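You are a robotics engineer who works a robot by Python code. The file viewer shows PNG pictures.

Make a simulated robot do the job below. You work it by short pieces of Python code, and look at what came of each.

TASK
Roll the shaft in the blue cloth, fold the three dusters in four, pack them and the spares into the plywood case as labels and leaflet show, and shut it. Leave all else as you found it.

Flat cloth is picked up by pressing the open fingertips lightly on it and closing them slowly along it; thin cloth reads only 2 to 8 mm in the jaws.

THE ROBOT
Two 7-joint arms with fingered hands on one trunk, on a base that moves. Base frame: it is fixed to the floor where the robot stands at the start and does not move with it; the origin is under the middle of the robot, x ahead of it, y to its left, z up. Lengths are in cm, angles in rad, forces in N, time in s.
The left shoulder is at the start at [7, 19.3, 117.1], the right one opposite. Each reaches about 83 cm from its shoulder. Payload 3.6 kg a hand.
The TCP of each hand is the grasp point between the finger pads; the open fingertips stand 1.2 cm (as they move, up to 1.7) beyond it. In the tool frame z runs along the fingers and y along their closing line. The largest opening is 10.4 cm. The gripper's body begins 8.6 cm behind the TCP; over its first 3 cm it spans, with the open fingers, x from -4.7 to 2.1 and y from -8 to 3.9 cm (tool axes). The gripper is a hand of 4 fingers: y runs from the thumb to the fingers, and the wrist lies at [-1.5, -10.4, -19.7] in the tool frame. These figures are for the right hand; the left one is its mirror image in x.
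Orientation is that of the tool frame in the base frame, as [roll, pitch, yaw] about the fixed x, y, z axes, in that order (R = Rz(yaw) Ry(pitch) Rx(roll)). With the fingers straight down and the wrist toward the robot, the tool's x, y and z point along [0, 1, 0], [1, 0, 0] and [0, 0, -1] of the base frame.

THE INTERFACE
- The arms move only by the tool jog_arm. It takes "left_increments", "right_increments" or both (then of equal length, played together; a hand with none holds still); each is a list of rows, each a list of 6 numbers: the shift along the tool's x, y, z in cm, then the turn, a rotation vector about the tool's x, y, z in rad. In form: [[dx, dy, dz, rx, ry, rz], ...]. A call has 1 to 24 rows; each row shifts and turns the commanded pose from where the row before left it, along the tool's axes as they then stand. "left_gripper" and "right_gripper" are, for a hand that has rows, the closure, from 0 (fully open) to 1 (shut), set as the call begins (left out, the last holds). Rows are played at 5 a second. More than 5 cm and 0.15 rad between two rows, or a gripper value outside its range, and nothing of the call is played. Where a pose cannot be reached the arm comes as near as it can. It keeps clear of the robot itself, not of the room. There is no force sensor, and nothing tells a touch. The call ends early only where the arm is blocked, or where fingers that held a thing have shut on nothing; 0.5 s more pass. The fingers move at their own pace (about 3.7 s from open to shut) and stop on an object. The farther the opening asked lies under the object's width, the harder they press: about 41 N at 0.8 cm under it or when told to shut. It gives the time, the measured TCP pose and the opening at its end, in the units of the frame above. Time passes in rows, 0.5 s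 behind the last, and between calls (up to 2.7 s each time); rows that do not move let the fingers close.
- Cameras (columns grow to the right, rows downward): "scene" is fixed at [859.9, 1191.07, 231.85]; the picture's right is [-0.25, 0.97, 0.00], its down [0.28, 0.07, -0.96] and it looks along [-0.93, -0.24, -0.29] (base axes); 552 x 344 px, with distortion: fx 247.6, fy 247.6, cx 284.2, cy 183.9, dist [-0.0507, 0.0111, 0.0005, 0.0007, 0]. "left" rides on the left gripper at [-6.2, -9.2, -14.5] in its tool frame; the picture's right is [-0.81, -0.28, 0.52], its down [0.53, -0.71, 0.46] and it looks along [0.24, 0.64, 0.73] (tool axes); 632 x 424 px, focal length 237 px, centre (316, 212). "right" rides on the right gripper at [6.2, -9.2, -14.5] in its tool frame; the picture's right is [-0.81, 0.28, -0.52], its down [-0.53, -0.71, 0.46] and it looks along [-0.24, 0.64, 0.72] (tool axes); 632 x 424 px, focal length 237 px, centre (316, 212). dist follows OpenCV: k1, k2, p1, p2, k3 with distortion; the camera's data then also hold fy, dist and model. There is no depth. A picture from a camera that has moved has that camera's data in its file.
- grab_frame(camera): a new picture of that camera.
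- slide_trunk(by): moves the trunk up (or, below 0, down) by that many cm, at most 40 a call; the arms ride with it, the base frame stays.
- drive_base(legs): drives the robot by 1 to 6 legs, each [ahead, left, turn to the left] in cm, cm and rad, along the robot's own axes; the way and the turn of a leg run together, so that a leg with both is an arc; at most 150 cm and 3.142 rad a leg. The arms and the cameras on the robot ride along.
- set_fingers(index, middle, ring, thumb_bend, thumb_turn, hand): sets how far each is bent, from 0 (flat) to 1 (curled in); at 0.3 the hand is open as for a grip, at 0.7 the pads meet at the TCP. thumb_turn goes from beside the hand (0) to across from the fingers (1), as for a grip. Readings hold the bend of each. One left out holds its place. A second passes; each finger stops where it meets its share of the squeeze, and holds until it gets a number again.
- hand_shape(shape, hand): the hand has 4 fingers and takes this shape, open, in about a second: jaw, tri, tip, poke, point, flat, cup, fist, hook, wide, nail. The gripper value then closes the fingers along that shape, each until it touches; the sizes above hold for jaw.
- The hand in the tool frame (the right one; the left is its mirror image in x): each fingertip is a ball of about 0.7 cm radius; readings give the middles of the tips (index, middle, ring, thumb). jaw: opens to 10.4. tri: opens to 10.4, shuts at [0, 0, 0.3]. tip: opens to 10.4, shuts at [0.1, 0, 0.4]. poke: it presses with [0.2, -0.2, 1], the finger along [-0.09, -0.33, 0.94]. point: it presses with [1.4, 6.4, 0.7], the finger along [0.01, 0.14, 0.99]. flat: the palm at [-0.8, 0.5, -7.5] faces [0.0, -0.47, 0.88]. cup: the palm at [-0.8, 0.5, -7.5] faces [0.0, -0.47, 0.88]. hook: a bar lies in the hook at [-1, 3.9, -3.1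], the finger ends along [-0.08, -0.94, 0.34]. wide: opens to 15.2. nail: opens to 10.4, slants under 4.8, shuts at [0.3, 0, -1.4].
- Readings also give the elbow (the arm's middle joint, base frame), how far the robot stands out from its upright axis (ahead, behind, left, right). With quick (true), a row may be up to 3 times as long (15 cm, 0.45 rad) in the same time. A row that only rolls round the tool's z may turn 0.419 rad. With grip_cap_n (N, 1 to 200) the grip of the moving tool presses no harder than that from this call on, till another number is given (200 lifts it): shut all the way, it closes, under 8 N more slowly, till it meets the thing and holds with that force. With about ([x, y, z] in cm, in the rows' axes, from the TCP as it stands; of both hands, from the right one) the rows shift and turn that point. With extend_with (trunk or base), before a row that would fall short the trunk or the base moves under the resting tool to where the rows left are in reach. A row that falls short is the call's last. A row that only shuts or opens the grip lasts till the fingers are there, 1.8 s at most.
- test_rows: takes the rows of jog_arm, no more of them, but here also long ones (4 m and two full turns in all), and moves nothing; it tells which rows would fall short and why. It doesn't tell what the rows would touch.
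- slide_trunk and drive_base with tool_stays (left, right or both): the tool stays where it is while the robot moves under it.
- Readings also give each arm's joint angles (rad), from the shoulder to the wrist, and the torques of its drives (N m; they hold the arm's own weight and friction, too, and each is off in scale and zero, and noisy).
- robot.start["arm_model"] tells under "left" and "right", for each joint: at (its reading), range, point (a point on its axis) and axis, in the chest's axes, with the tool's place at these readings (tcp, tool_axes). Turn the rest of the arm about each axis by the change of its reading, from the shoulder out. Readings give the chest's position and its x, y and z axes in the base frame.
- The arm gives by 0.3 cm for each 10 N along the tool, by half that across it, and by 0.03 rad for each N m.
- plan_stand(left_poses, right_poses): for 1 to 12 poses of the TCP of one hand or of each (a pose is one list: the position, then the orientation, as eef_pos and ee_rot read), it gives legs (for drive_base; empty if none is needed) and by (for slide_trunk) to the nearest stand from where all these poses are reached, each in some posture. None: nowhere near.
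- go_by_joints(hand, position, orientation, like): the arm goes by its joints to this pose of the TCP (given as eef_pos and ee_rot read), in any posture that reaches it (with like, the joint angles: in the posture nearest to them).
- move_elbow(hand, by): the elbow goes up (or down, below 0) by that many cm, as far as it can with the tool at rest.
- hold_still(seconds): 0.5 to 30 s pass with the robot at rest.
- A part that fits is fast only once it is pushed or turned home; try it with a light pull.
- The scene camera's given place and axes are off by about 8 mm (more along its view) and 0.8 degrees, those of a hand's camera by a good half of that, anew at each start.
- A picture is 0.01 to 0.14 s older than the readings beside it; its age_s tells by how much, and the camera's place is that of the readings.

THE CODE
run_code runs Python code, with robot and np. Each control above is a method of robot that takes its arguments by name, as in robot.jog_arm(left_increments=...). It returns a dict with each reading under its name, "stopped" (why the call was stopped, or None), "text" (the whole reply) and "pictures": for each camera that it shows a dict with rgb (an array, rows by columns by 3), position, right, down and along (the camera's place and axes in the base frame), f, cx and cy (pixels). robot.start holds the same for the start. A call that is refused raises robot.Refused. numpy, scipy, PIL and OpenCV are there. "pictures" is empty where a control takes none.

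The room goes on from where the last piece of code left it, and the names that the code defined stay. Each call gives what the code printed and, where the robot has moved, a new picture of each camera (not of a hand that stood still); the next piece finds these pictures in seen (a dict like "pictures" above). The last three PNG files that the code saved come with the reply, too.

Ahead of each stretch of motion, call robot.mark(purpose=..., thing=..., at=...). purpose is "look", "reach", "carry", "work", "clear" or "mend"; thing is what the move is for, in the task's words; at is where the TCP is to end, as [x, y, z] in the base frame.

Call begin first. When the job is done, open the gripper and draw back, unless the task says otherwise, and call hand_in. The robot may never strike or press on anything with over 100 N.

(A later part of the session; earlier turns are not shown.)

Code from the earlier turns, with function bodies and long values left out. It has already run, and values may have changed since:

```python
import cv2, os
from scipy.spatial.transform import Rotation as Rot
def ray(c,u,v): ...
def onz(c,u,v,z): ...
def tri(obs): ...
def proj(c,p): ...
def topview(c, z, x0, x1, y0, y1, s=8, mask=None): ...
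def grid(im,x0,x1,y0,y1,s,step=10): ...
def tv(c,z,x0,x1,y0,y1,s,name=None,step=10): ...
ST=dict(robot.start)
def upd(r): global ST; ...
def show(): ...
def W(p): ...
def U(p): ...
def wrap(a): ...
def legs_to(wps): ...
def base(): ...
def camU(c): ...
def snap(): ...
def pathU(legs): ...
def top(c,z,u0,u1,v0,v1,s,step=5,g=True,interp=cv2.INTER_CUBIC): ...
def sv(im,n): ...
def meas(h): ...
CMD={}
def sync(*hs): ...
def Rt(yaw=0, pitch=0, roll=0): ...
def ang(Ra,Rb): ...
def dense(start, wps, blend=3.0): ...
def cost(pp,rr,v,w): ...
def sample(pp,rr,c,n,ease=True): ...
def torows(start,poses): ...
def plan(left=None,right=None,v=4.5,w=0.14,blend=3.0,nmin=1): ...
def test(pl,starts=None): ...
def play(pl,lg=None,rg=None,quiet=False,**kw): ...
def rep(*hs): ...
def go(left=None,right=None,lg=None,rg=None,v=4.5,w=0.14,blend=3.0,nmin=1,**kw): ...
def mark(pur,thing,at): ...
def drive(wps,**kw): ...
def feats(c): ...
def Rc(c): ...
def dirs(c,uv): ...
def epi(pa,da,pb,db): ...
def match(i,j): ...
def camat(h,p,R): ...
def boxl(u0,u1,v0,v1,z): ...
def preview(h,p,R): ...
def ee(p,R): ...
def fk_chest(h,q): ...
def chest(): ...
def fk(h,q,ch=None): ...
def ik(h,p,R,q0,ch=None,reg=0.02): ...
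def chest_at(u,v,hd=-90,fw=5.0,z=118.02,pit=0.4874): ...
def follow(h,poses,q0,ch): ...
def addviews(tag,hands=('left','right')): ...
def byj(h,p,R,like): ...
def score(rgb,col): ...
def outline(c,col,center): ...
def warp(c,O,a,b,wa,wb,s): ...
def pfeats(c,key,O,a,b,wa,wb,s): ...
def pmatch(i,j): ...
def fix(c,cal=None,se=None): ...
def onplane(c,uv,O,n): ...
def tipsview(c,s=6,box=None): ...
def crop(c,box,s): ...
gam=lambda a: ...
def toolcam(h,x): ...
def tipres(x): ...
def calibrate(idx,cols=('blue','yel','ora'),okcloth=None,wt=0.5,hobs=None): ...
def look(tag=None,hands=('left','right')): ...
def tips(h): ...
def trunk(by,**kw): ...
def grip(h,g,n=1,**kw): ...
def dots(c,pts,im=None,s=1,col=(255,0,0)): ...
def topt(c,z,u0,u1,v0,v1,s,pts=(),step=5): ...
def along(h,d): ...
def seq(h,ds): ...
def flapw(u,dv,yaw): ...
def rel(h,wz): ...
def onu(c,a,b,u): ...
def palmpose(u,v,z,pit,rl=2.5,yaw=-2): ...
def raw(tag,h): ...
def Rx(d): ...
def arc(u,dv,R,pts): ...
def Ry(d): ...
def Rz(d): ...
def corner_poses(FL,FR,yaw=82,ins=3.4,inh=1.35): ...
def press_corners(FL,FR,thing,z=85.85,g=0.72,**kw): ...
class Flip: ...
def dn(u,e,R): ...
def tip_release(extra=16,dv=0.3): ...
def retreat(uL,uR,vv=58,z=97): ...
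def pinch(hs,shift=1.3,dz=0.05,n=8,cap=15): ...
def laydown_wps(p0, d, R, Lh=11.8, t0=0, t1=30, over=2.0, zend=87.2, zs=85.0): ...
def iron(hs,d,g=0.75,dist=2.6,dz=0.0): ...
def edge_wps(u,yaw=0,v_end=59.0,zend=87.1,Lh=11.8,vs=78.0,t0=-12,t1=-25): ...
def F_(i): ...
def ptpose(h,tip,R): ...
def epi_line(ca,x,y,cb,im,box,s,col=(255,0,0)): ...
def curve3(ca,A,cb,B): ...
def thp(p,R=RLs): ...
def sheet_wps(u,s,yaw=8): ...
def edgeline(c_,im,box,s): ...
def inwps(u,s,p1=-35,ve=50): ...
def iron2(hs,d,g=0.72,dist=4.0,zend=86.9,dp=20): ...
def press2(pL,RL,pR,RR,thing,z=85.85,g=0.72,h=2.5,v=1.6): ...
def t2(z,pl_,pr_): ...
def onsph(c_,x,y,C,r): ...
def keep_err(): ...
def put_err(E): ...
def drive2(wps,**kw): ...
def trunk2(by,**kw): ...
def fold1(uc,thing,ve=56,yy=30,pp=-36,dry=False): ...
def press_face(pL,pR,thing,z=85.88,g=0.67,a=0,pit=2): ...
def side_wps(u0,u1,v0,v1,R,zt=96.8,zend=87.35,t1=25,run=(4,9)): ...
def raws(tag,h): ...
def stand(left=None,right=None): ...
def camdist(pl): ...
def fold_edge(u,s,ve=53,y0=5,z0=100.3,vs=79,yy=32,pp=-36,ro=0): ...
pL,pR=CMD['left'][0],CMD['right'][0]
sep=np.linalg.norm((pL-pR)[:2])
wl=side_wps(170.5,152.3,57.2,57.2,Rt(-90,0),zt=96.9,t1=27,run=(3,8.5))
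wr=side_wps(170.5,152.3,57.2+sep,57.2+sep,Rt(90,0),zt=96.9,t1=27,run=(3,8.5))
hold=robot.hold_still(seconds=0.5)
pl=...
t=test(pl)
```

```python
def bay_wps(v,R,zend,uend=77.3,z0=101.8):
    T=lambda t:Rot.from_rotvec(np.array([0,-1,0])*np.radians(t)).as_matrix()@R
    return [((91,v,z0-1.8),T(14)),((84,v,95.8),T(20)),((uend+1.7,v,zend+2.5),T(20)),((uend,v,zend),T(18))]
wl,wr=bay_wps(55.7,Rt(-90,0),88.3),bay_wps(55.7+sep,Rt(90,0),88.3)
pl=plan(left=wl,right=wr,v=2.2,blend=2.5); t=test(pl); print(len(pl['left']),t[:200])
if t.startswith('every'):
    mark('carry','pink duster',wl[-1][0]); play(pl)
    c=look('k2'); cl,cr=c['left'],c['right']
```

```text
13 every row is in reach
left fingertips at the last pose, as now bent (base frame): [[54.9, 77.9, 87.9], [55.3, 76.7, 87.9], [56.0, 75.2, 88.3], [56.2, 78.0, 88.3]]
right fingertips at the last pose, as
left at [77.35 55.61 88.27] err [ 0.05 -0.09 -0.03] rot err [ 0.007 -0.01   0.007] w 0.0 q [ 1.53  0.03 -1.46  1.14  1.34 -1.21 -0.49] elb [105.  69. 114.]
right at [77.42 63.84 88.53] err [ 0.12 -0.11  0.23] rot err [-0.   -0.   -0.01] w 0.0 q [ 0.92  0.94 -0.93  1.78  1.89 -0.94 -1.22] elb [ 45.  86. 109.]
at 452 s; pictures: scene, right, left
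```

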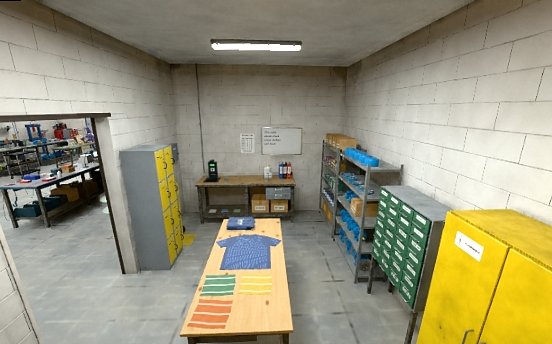

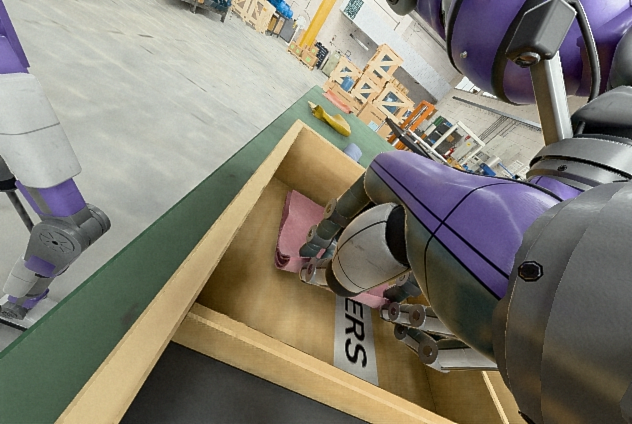

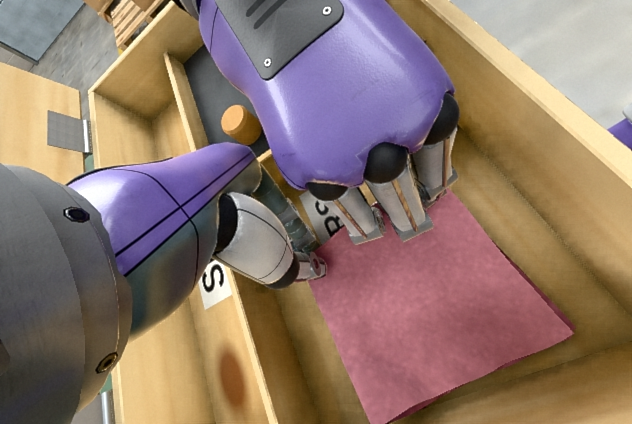

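```python
def bay_release(thing,endL=((92,56,100),Rt(-62,0)),endR=((72,62,100),Rt(62,0))):
    mark('clear',thing,endL[0])
    pl={h:[(CMD[h][0]+np.array(d),CMD[h][1]) for d in ((0,0,0),(-0.1,0,0.1),(-0.4,0,0.3),(-0.9,0,0.8),(-1.5,0,1.6),(-2.2,0,3.0))] for h in ('left','right')}
    play(pl,lg=0.74,rg=0.74,quiet=True)
    pL,pR=CMD['left'][0],CMD['right'][0]
    pl=plan(left=[((pL[0]+0.5,pL[1]-0.5,97.5),Rt(-88,-10)),endL],right=[((pR[0]-0.8,pR[1]+0.2,97.5),Rt(88,10)),endR],v=3.2); t=test(pl)
    if t.startswith('every'): play(pl); return True
    print(t); return False
if bay_release('pink duster'):
    c=look('k3'); cl,cr=c['left'],c['right']
    sv(np.hstack([top(cl,86.3,66,94,46,74,24),top(cr,86.3,66,94,46,74,24)]),'c.png')
```

```text
left at [ 92.08  55.93 100.18] err [ 0.08 -0.07  0.18] rot err [ 0.004 -0.004  0.005] w 2.81 q [ 1.52  0.73 -1.22  1.91  1.3  -1.09  0.03] elb [126.  75. 116.]
right at [ 72.19  61.98 100.18] err [ 0.19 -0.02  0.18] rot err [-0.003  0.006 -0.011] w 2.62 q [ 1.23  1.13 -0.94  2.15  1.44 -1.08 -0.18] elb [ 42.  86. 116.]
at 457 s; pictures: scene, right, left, c.png
```

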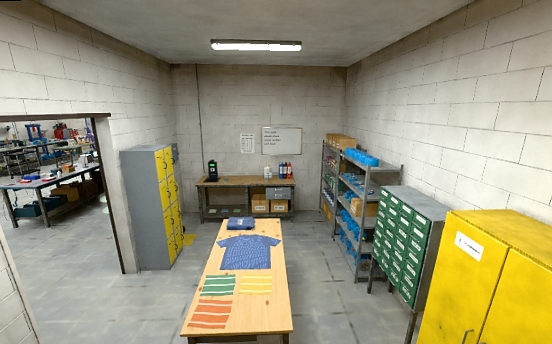

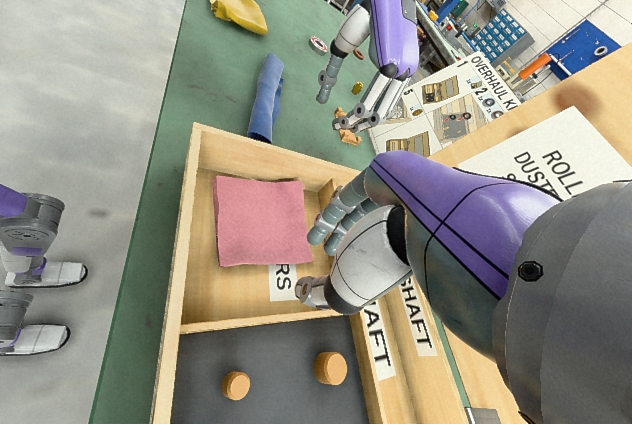

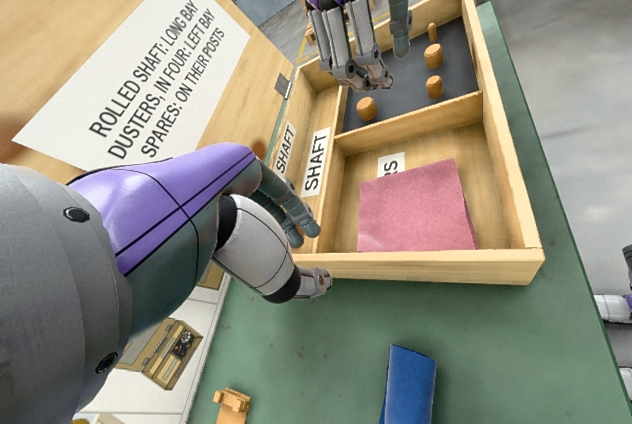

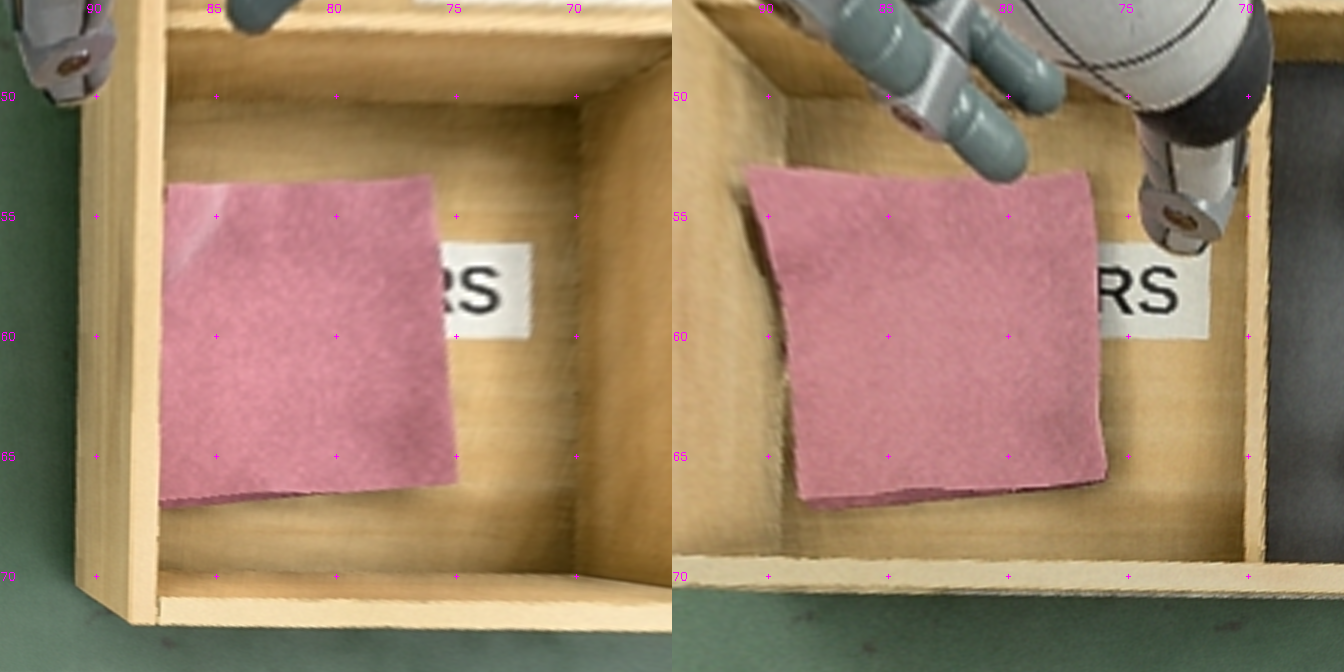

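```python
def side_view(cam,tool,x0,s=40,y0=-10,y1=9,z0=-12,z1=2):
    p,R=tool; ys=y0+np.arange(int((y1-y0)*s))/s; zs=z0+np.arange(int((z1-z0)*s))/s
    Z,Y=np.meshgrid(zs,ys,indexing='ij'); P_=p+np.stack([np.full_like(Y,x0),Y,Z],-1).reshape(-1,3)@R.T
    uv=proj(cam,P_).reshape(Y.shape+(2,)).astype(np.float32)
    im=cv2.remap(np.asarray(cam['rgb']).astype(np.uint8),uv[...,0],uv[...,1],cv2.INTER_CUBIC)
    for y in range(y0,y1):
        cv2.putText(im,str(y),(int((y-y0)*s)-5,12),0,.4,(255,0,255),1)
        for z in range(z0,z1): cv2.circle(im,(int((y-y0)*s),int((z-z0)*s)),1,(255,0,255),-1)
    for z in range(z0,z1): cv2.putText(im,str(z),(0,int((z-z0)*s)+4),0,.4,(255,0,255),1)
    return im
sv(np.hstack([side_view(raws('y30','right'),raws('y30','left')['tool'],-0.3,36),side_view(raws('y29','right'),raws('y29','left')['tool'],-0.3,36)]),'a.png')
cl,cr=raws('k3','left'),raws('k3','right'); k2l=raws('k2','left')
sv(np.vstack([np.hstack([top(v_,90.3,44,94,34,56,13) for v_ in (cl,k2l)]),np.hstack([top(v_,92.7,44,94,34,56,13) for v_ in (cl,k2l)]),np.hstack([top(cr,90.3,44,94,34,56,13),top(cr,92.7,44,94,34,56,13)])]),'b.png')
```

```text
at 457 s; pictures: a.png, b.png
```

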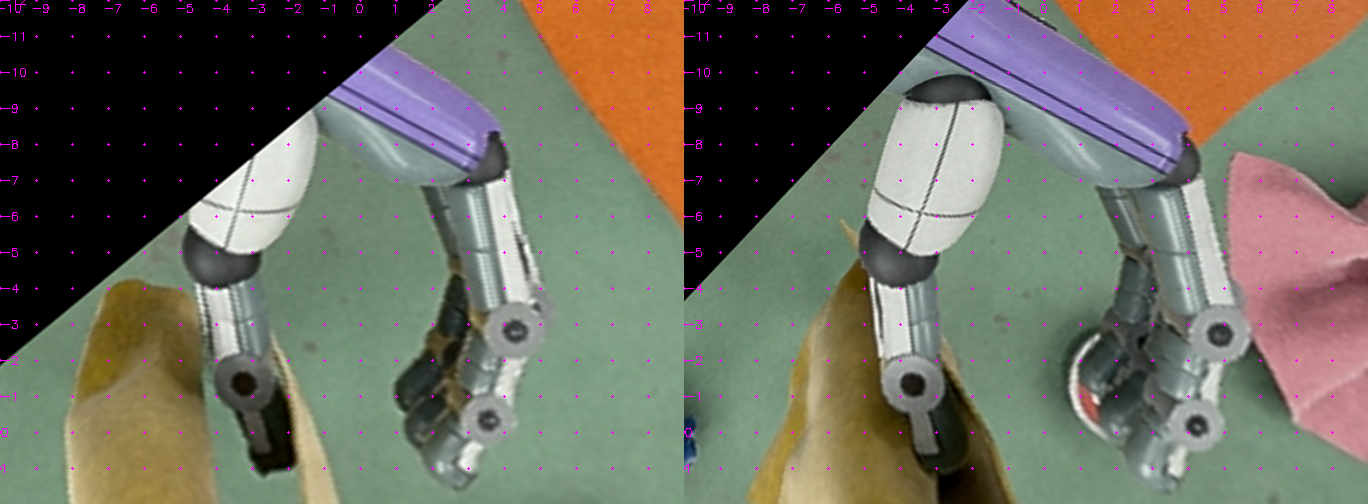

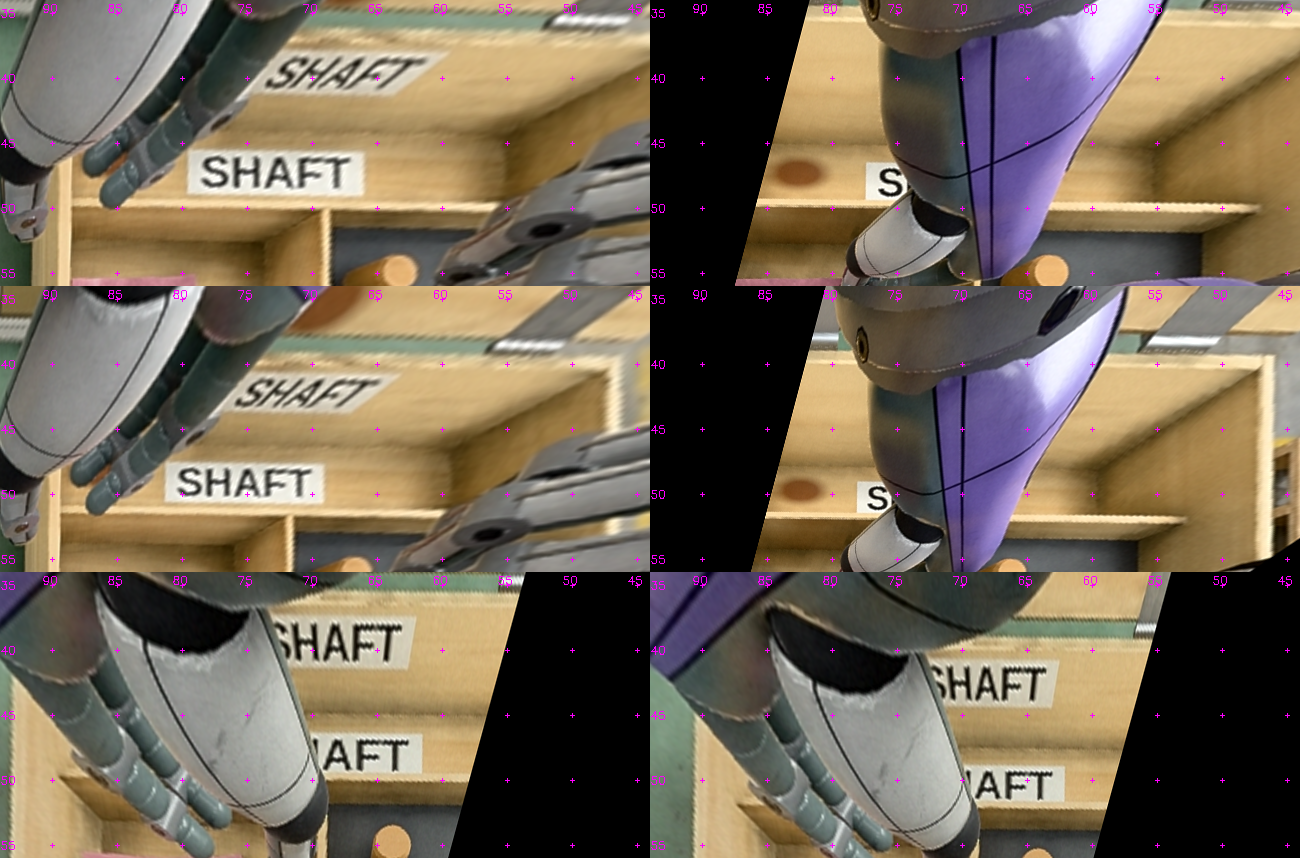

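```python
sv(np.vstack([np.hstack([raws('g4','right')['rgb'],raws('g4','left')['rgb']]),np.hstack([raws('g5','right')['rgb'],raws('g6','left')['rgb']])]).astype(np.uint8),'a.png')
sv(np.vstack([np.hstack([top(raws('roll','left'),86.6,93,129,50,68,19),top(raws('roll','right'),86.6,93,129,50,68,19)]),np.hstack([top(raws('k1','left'),86.6,93,129,50,68,19),top(raws('k3','right'),86.6,93,129,50,68,19)])]),'b.png')
```

```text
at 457 s; pictures: a.png, b.png
```

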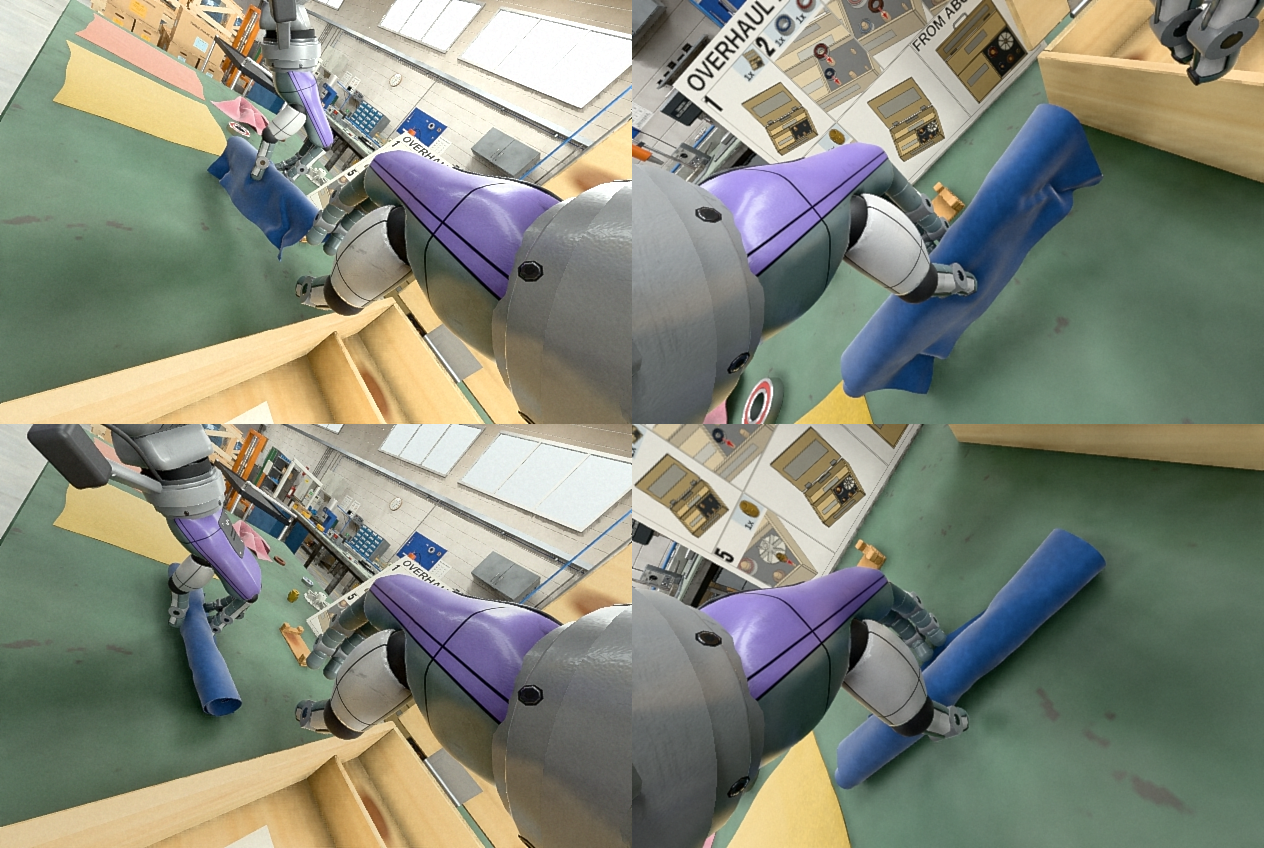

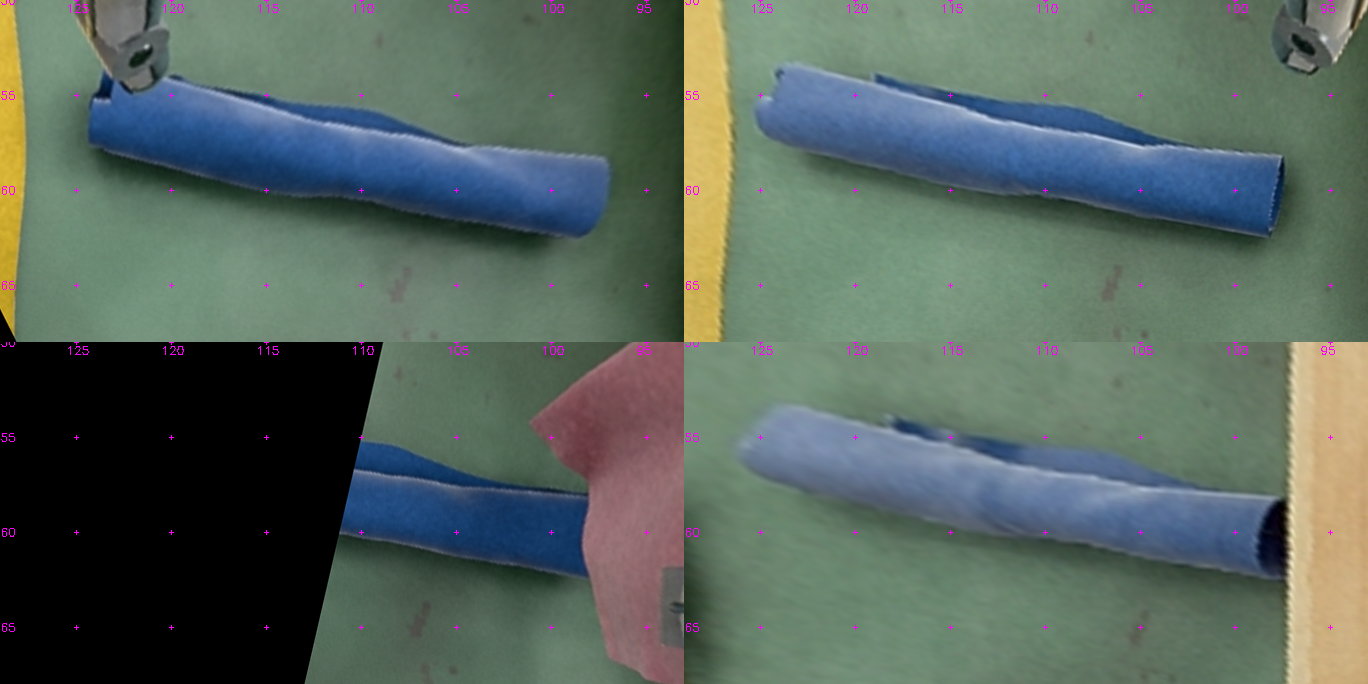

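```python
C=look('r0')
sv(C['left']['rgb'],'a.png'); sv(C['right']['rgb'],'b.png')
rep(); print(base(), chest())
```

```text
left at [ 92.08  55.93 100.18] err [ 0.08 -0.07  0.18] rot err [ 0.004 -0.004  0.005] w 2.81 q [ 1.52  0.73 -1.22  1.91  1.3  -1.09  0.03] elb [126.  75. 116.]
right at [ 72.19  61.98 100.18] err [ 0.19 -0.02  0.18] rot err [-0.003  0.006 -0.011] w 2.62 q [ 1.23  1.13 -0.94  2.15  1.44 -1.08 -0.18] elb [ 42.  86. 116.]
[ 88.1 103.3 -90.3] (array([ 88.10469429, 100.30042743, 125.57      ]), array([[-0.00169494,  0.99997409, -0.00063817],
       [-0.94143913, -0.00186112, -0.33726702],
       [-0.3373    ,  0.        ,  0.9414    ]]))
at 457 s; pictures: a.png, b.png
```

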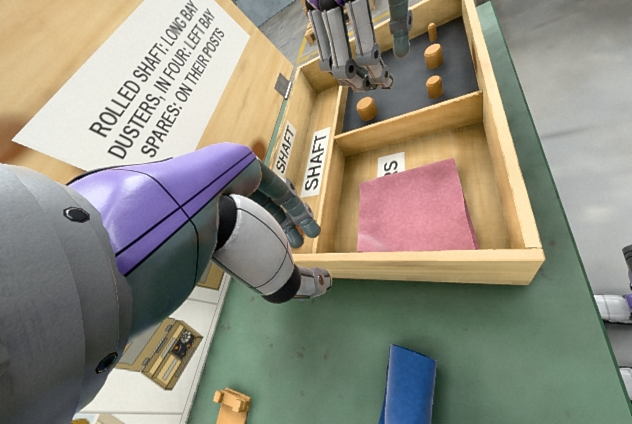

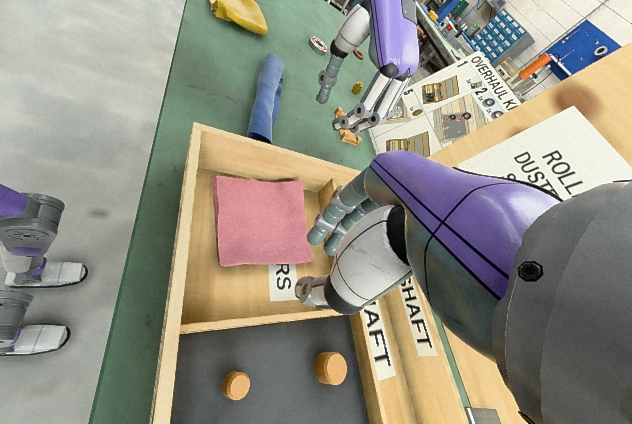

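```python
mark('reach','shaft rolled in the blue cloth',(111.3,58.1,86.3))
pl=plan(left=[((104,58,98.5),Rt(-28,0)),((111.3,58.1,92.0),Rt(-10,0))],v=3.6); print(test(pl))
r=upd(robot.hand_shape(shape='tri',hand='left')); print(ST['left_fingertips'])
play(pl,lg=0.42); print(ST['left_fingertips'])
C=look('r1'); sv(C['left']['rgb'],'a.png'); sv(topt(C['left'],86.8,92,130,48,70,22,tips('left')),'b.png'); sv(topt(C['right'],86.8,92,130,48,70,22,tips('left')),'c.png')
```

```text
every row is in reach
left fingertips at the last pose, as now bent (base frame): [[86.1, 89.0, 91.9], [87.8, 89.3, 91.9], [89.5, 89.6, 92.3], [86.0, 93.3, 92.0]]
[[-0.87, 5.75, 0.28], [0.87, 5.74, 0.36], [2.46, -0.83, -4.94], [0.0, -5.83, 0.12]]
left at [111.37  58.12  92.22] err [0.07 0.02 0.22] rot err [ 0.001 -0.004  0.004] w 6.04 q [ 1.19  1.21 -1.2   2.15  0.69 -1.    0.93] elb [136.  87. 117.]
[[-0.89, 3.75, 0.41], [0.93, 3.8, 0.37], [2.41, -0.69, -5.57], [-0.05, -3.81, 0.3]]
at 460 s; pictures: scene, left, a.png, b.png, c.png
```

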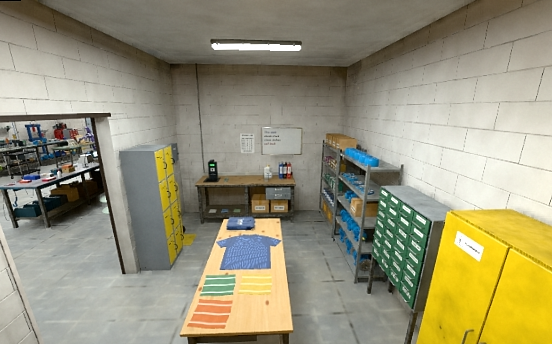

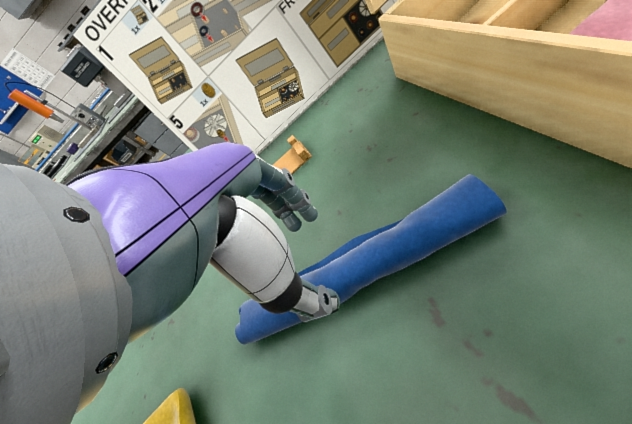

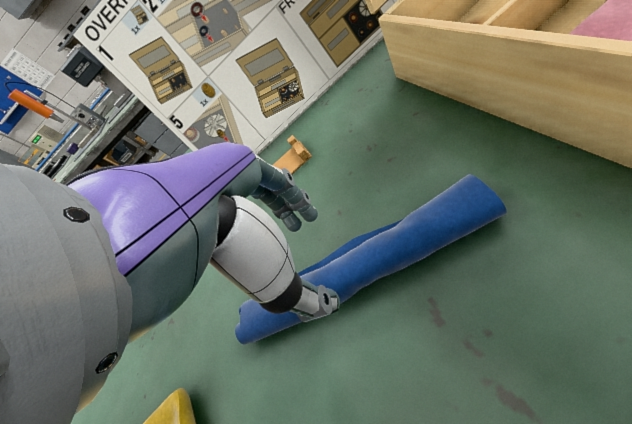

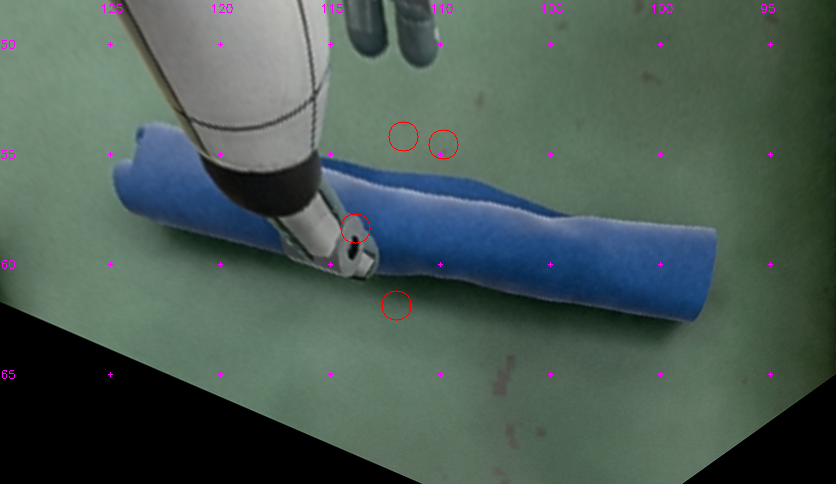

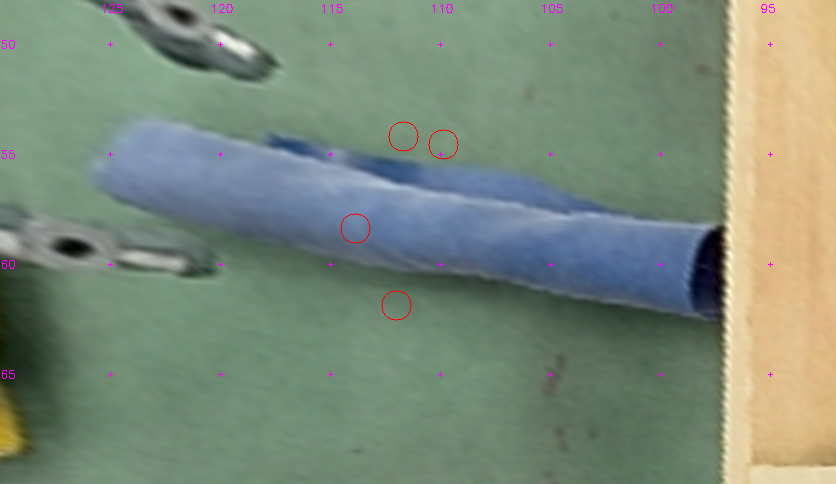

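```python
go(left=[((111.25,58.2,86.3),Rt(-10,0))],v=2.0)
print(tips('left').round(2))
grip('left',1.0,n=1,grip_cap_n=32)
print(tips('left').round(2))
C=look('r2'); sv(C['left']['rgb'],'a.png'); sv(crop(C['right'],(200,20,360,180),5),'b.png')
```

```text
left at [111.38  58.17  86.57] err [ 0.13 -0.03  0.27] rot err [ 0.001 -0.005  0.002] w 6.04 q [ 1.08  1.15 -1.23  2.05  0.54 -0.91  0.97] elb [135.  87. 114.]
[[109.86  54.63  86.15]
 [111.64  54.27  86.2 ]
 [113.84  58.43  92.15]
 [111.98  61.93  86.28]]
left at [111.34  58.2   86.54] err [0.09 0.   0.24] rot err [ 0.001 -0.005  0.002] w 1.45 q [ 1.08  1.15 -1.23  2.05  0.54 -0.91  0.97] elb [135.  87. 114.]
[[-1.1, 1.47, 0.55], [0.33, 1.57, 0.47], [2.51, -0.77, -6.1], [0.03, -2.47, 0.3]] [0.63, 0.62, 0.99, 0.59, 1.0]
[[110.    56.95  85.98]
 [111.39  56.6   86.07]
 [113.91  58.53  92.65]
 [111.79  60.63  86.24]]
at 465 s; pictures: scene, left, a.png, b.png
```

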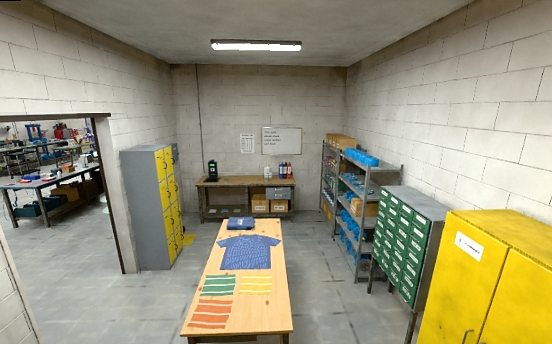

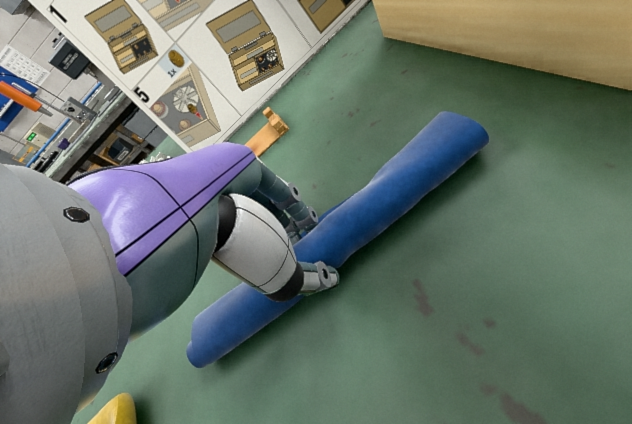

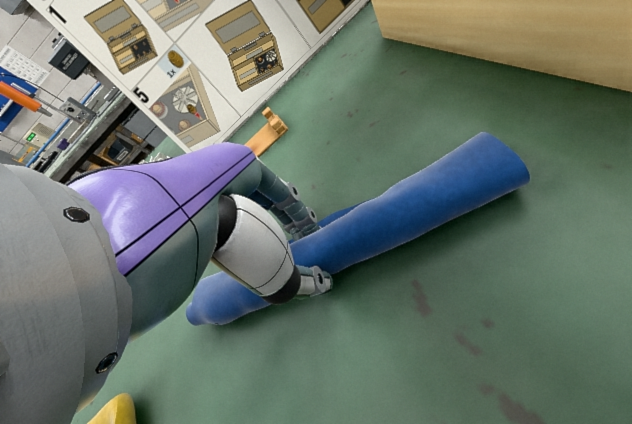

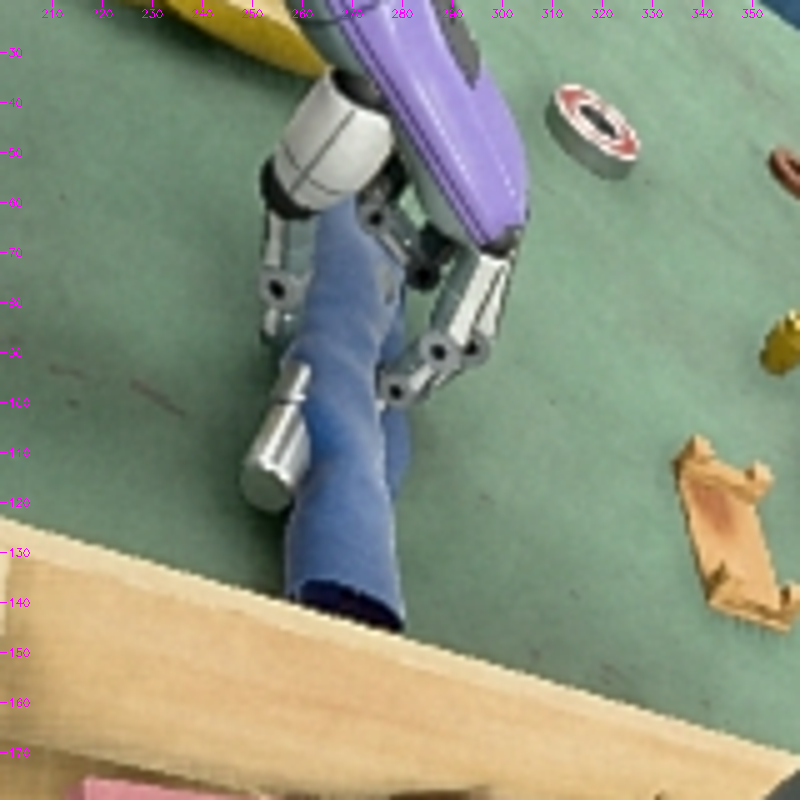

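```python
C=look('r3'); sv(C['left']['rgb'],'a.png'); sv(crop(C['right'],(200,20,360,180),5),'b.png'); rep('left'); print(ST['left_fingertips'],ST['left_bend']); print(tips('left').round(2))
sv(topt(C['left'],86.8,92,130,48,70,22,tips('left')),'c.png')
```

```text
left at [111.34  58.2   86.54] err [0.09 0.   0.24] rot err [ 0.001 -0.005  0.002] w 1.45 q [ 1.08  1.15 -1.23  2.05  0.54 -0.91  0.97] elb [135.  87. 114.]
[[-1.1, 1.47, 0.55], [0.33, 1.57, 0.47], [2.51, -0.77, -6.1], [0.03, -2.47, 0.3]] [0.63, 0.62, 0.99, 0.59, 1.0]
[[110.    56.95  85.98]
 [111.39  56.6   86.07]
 [113.91  58.53  92.65]
 [111.79  60.63  86.24]]
at 468 s; pictures: a.png, b.png, c.png
```

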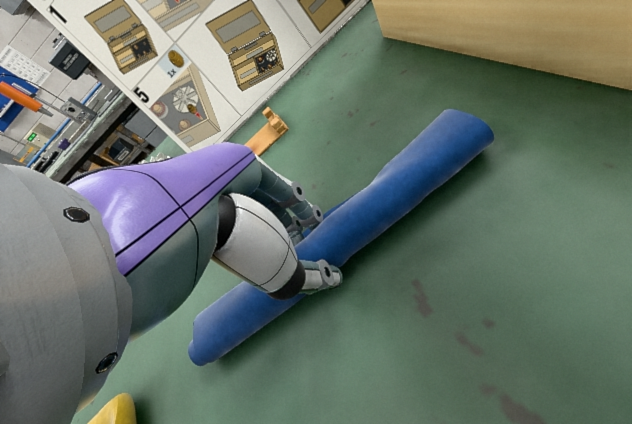

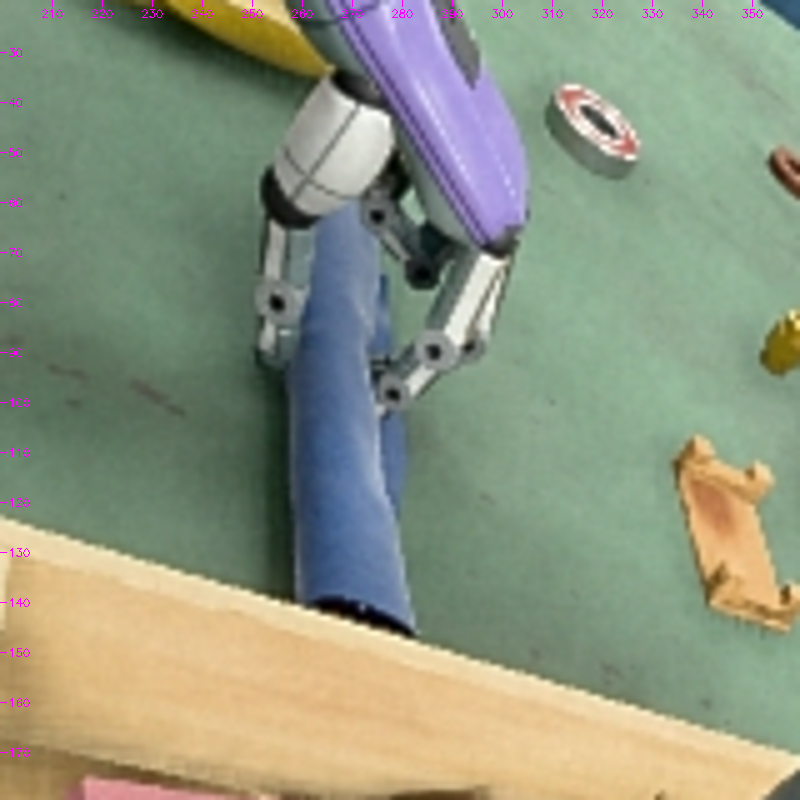

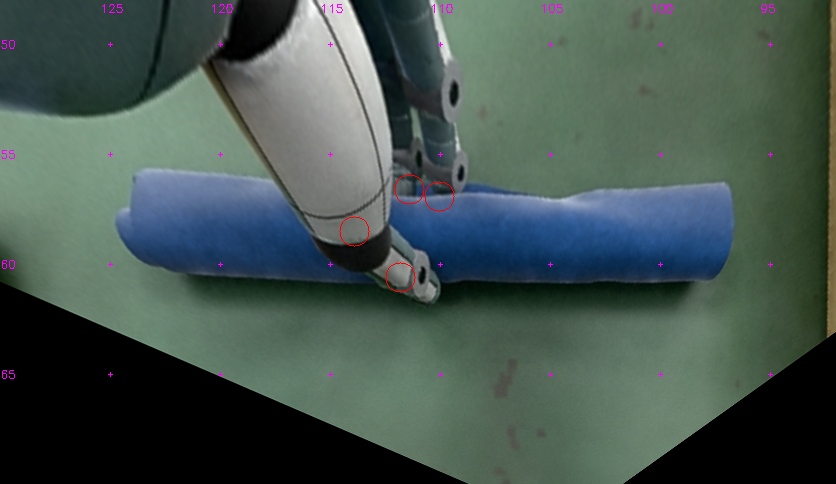

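```python
r=upd(robot.hold_still(seconds=0.6)); rep('left'); print(ST['left_fingertips'],ST['left_bend']); print(tips('left').round(2)); print(r['text'])
C=look('r4'); sv(crop(C['left'],(170,90,530,390),3),'a.png'); sv(crop(C['right'],(200,20,360,180),5),'b.png')
sv(topt(C['left'],86.8,92,130,48,70,22,tips('left')),'c.png')
```

```text
left at [111.36  58.18  86.5 ] err [ 0.11 -0.02  0.2 ] rot err [ 0.001 -0.005  0.002] w 0.94 q [ 1.08  1.15 -1.23  2.05  0.54 -0.91  0.97] elb [135.  87. 114.]
[[-1.33, 1.45, 0.52], [0.75, 1.42, 0.37], [2.45, -0.51, -6.56], [-0.77, -2.36, 0.3]] [0.61, 0.65, 1.0, 0.61, 0.97]
[[109.8   56.98  85.97]
 [111.85  56.65  86.13]
 [113.82  58.25  93.07]
 [111.01  60.63  86.2 ]]
clock: 472.2
left_eef_pos: [86.35, 91.26, 86.5]
left_ee_rot: [-3.14, -0.005, 0.159]
left_width: 0.94
left_shape: tri
left_bend: [0.61, 0.65, 1.0, 0.61, 0.97]
left_fingertips: [[-1.33, 1.45, 0.52], [0.75, 1.42, 0.37], [2.45, -0.51, -6.56], [-0.77, -2.36, 0.3]]
left_joint angles: [1.08, 1.15, -1.234, 2.053, 0.538, -0.908, 0.974]
left_joint torques: [10.41, 6.27, 7.95, 3.25, -0.5, 0.68, 0.13]
left_elbow: [98.9, 126.5, 114.2]
right_eef_pos: [48.12, 82.11, 100.19]
right_ee_rot: [-3.138, 0.004, 1.405]
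right_width: 2.62
right_shape: jaw
right_bend: [0.59, 0.59, 0.6, 0.6, 1.0]
right_fingertips: [[0.67, 2.07, 0.4], [-1.12, 2.14, 0.4], [-2.75, 2.17, -0.02], [0.03, -2.07, 0.24]]
right_joint angles: [1.234, 1.133, -0.942, 2.15, 1.447, -1.079, -0.185]
right_joint torques: [9.99, 4.55, 5.65, 1.15, 0.38, 0.6, -0.05]
right_elbow: [11.5, 94.4, 116.5]
trunk travel left (down, up): [-47.4, 6.2]
robot x, y, heading: [49.67, 126.39, -1.244]
stands out: [50.0, 26.0, 54.0, 54.0]
chest position: [50.68, 123.5, 125.54]
chest axes: [[0.3048, -0.8904, -0.3381], [0.9461, 0.3239, -0.0001], [0.1096, -0.3199, 0.9411]]
at 473 s; pictures: scene, left, a.png, b.png, c.png
```

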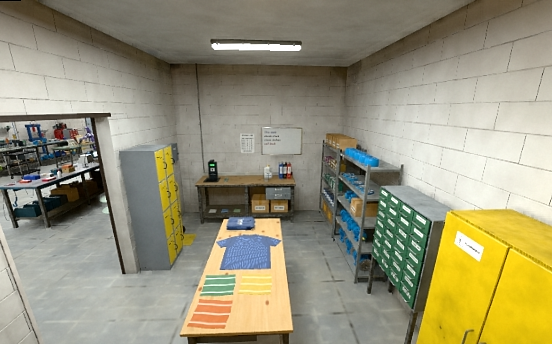

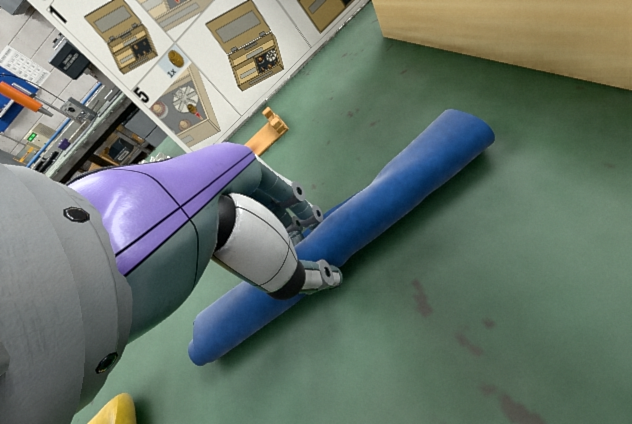

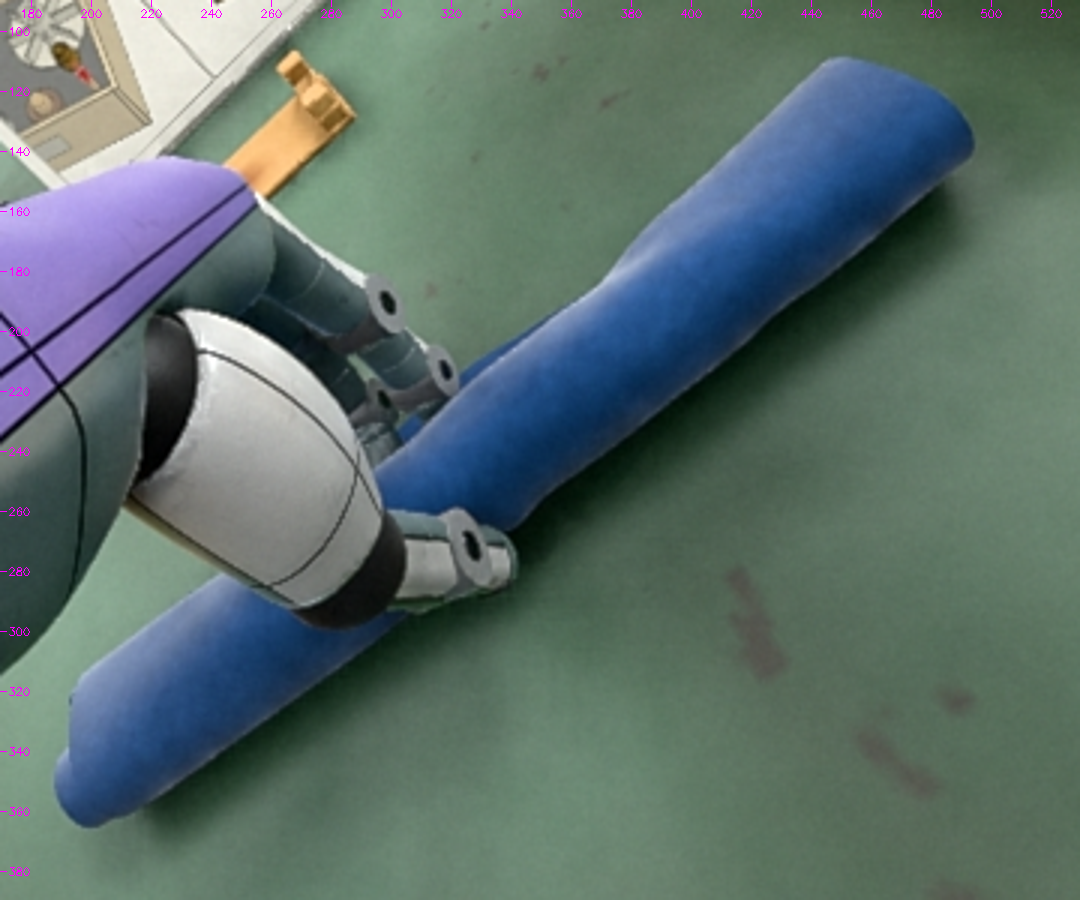

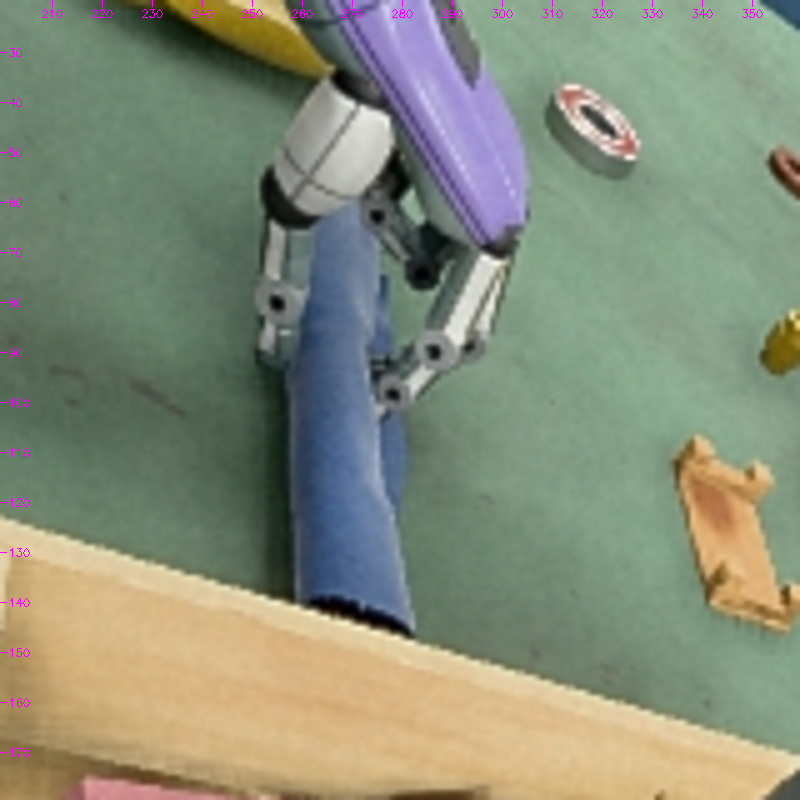

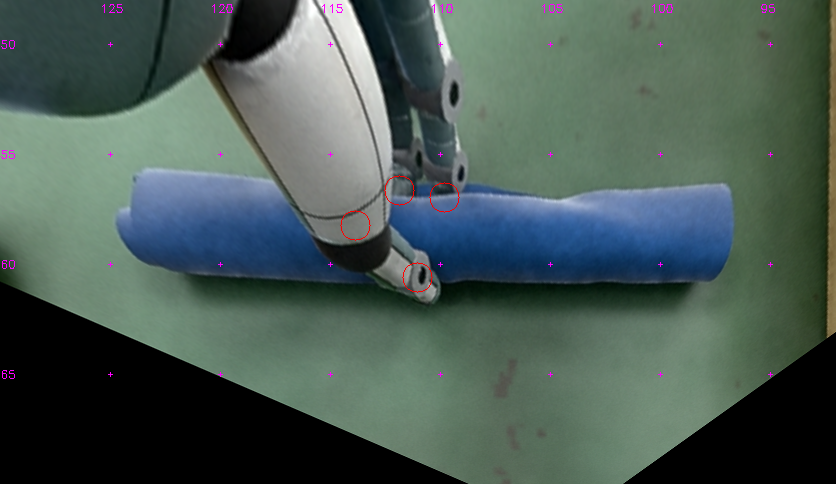

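```python
print(onz(raws('r2','right'),254,116,86.4))
mark('carry','shaft rolled in the blue cloth',(74,44.6,87.6))
p,R=CMD['left']
pl={'left':[(p+np.array([0,0,d]),R) for d in (0.2,0.7,1.5,2.6,3.8,4.8,5.3)]}
play(pl); print(ST['left_fingertips'],ST['left_bend'])
C=look('r5'); sv(crop(C['left'],(170,70,550,390),3),'a.png'); sv(crop(C['right'],(200,0,360,160),5),'b.png')
```

```text
[103.10082585  60.98707861  86.4       ]
left at [111.35  58.15  91.9 ] err [ 0.1  -0.05  0.3 ] rot err [ 0.001 -0.003  0.002] w 0.92 q [ 1.16  1.2  -1.18  2.15  0.68 -1.01  0.92] elb [135.  88. 116.]
[[-1.33, 1.45, 0.52], [0.84, 1.35, 0.49], [2.45, -0.51, -6.56], [-0.72, -2.29, 0.38]] [0.61, 0.63, 1.0, 0.61, 0.98]
at 477 s; pictures: scene, left, a.png, b.png
```

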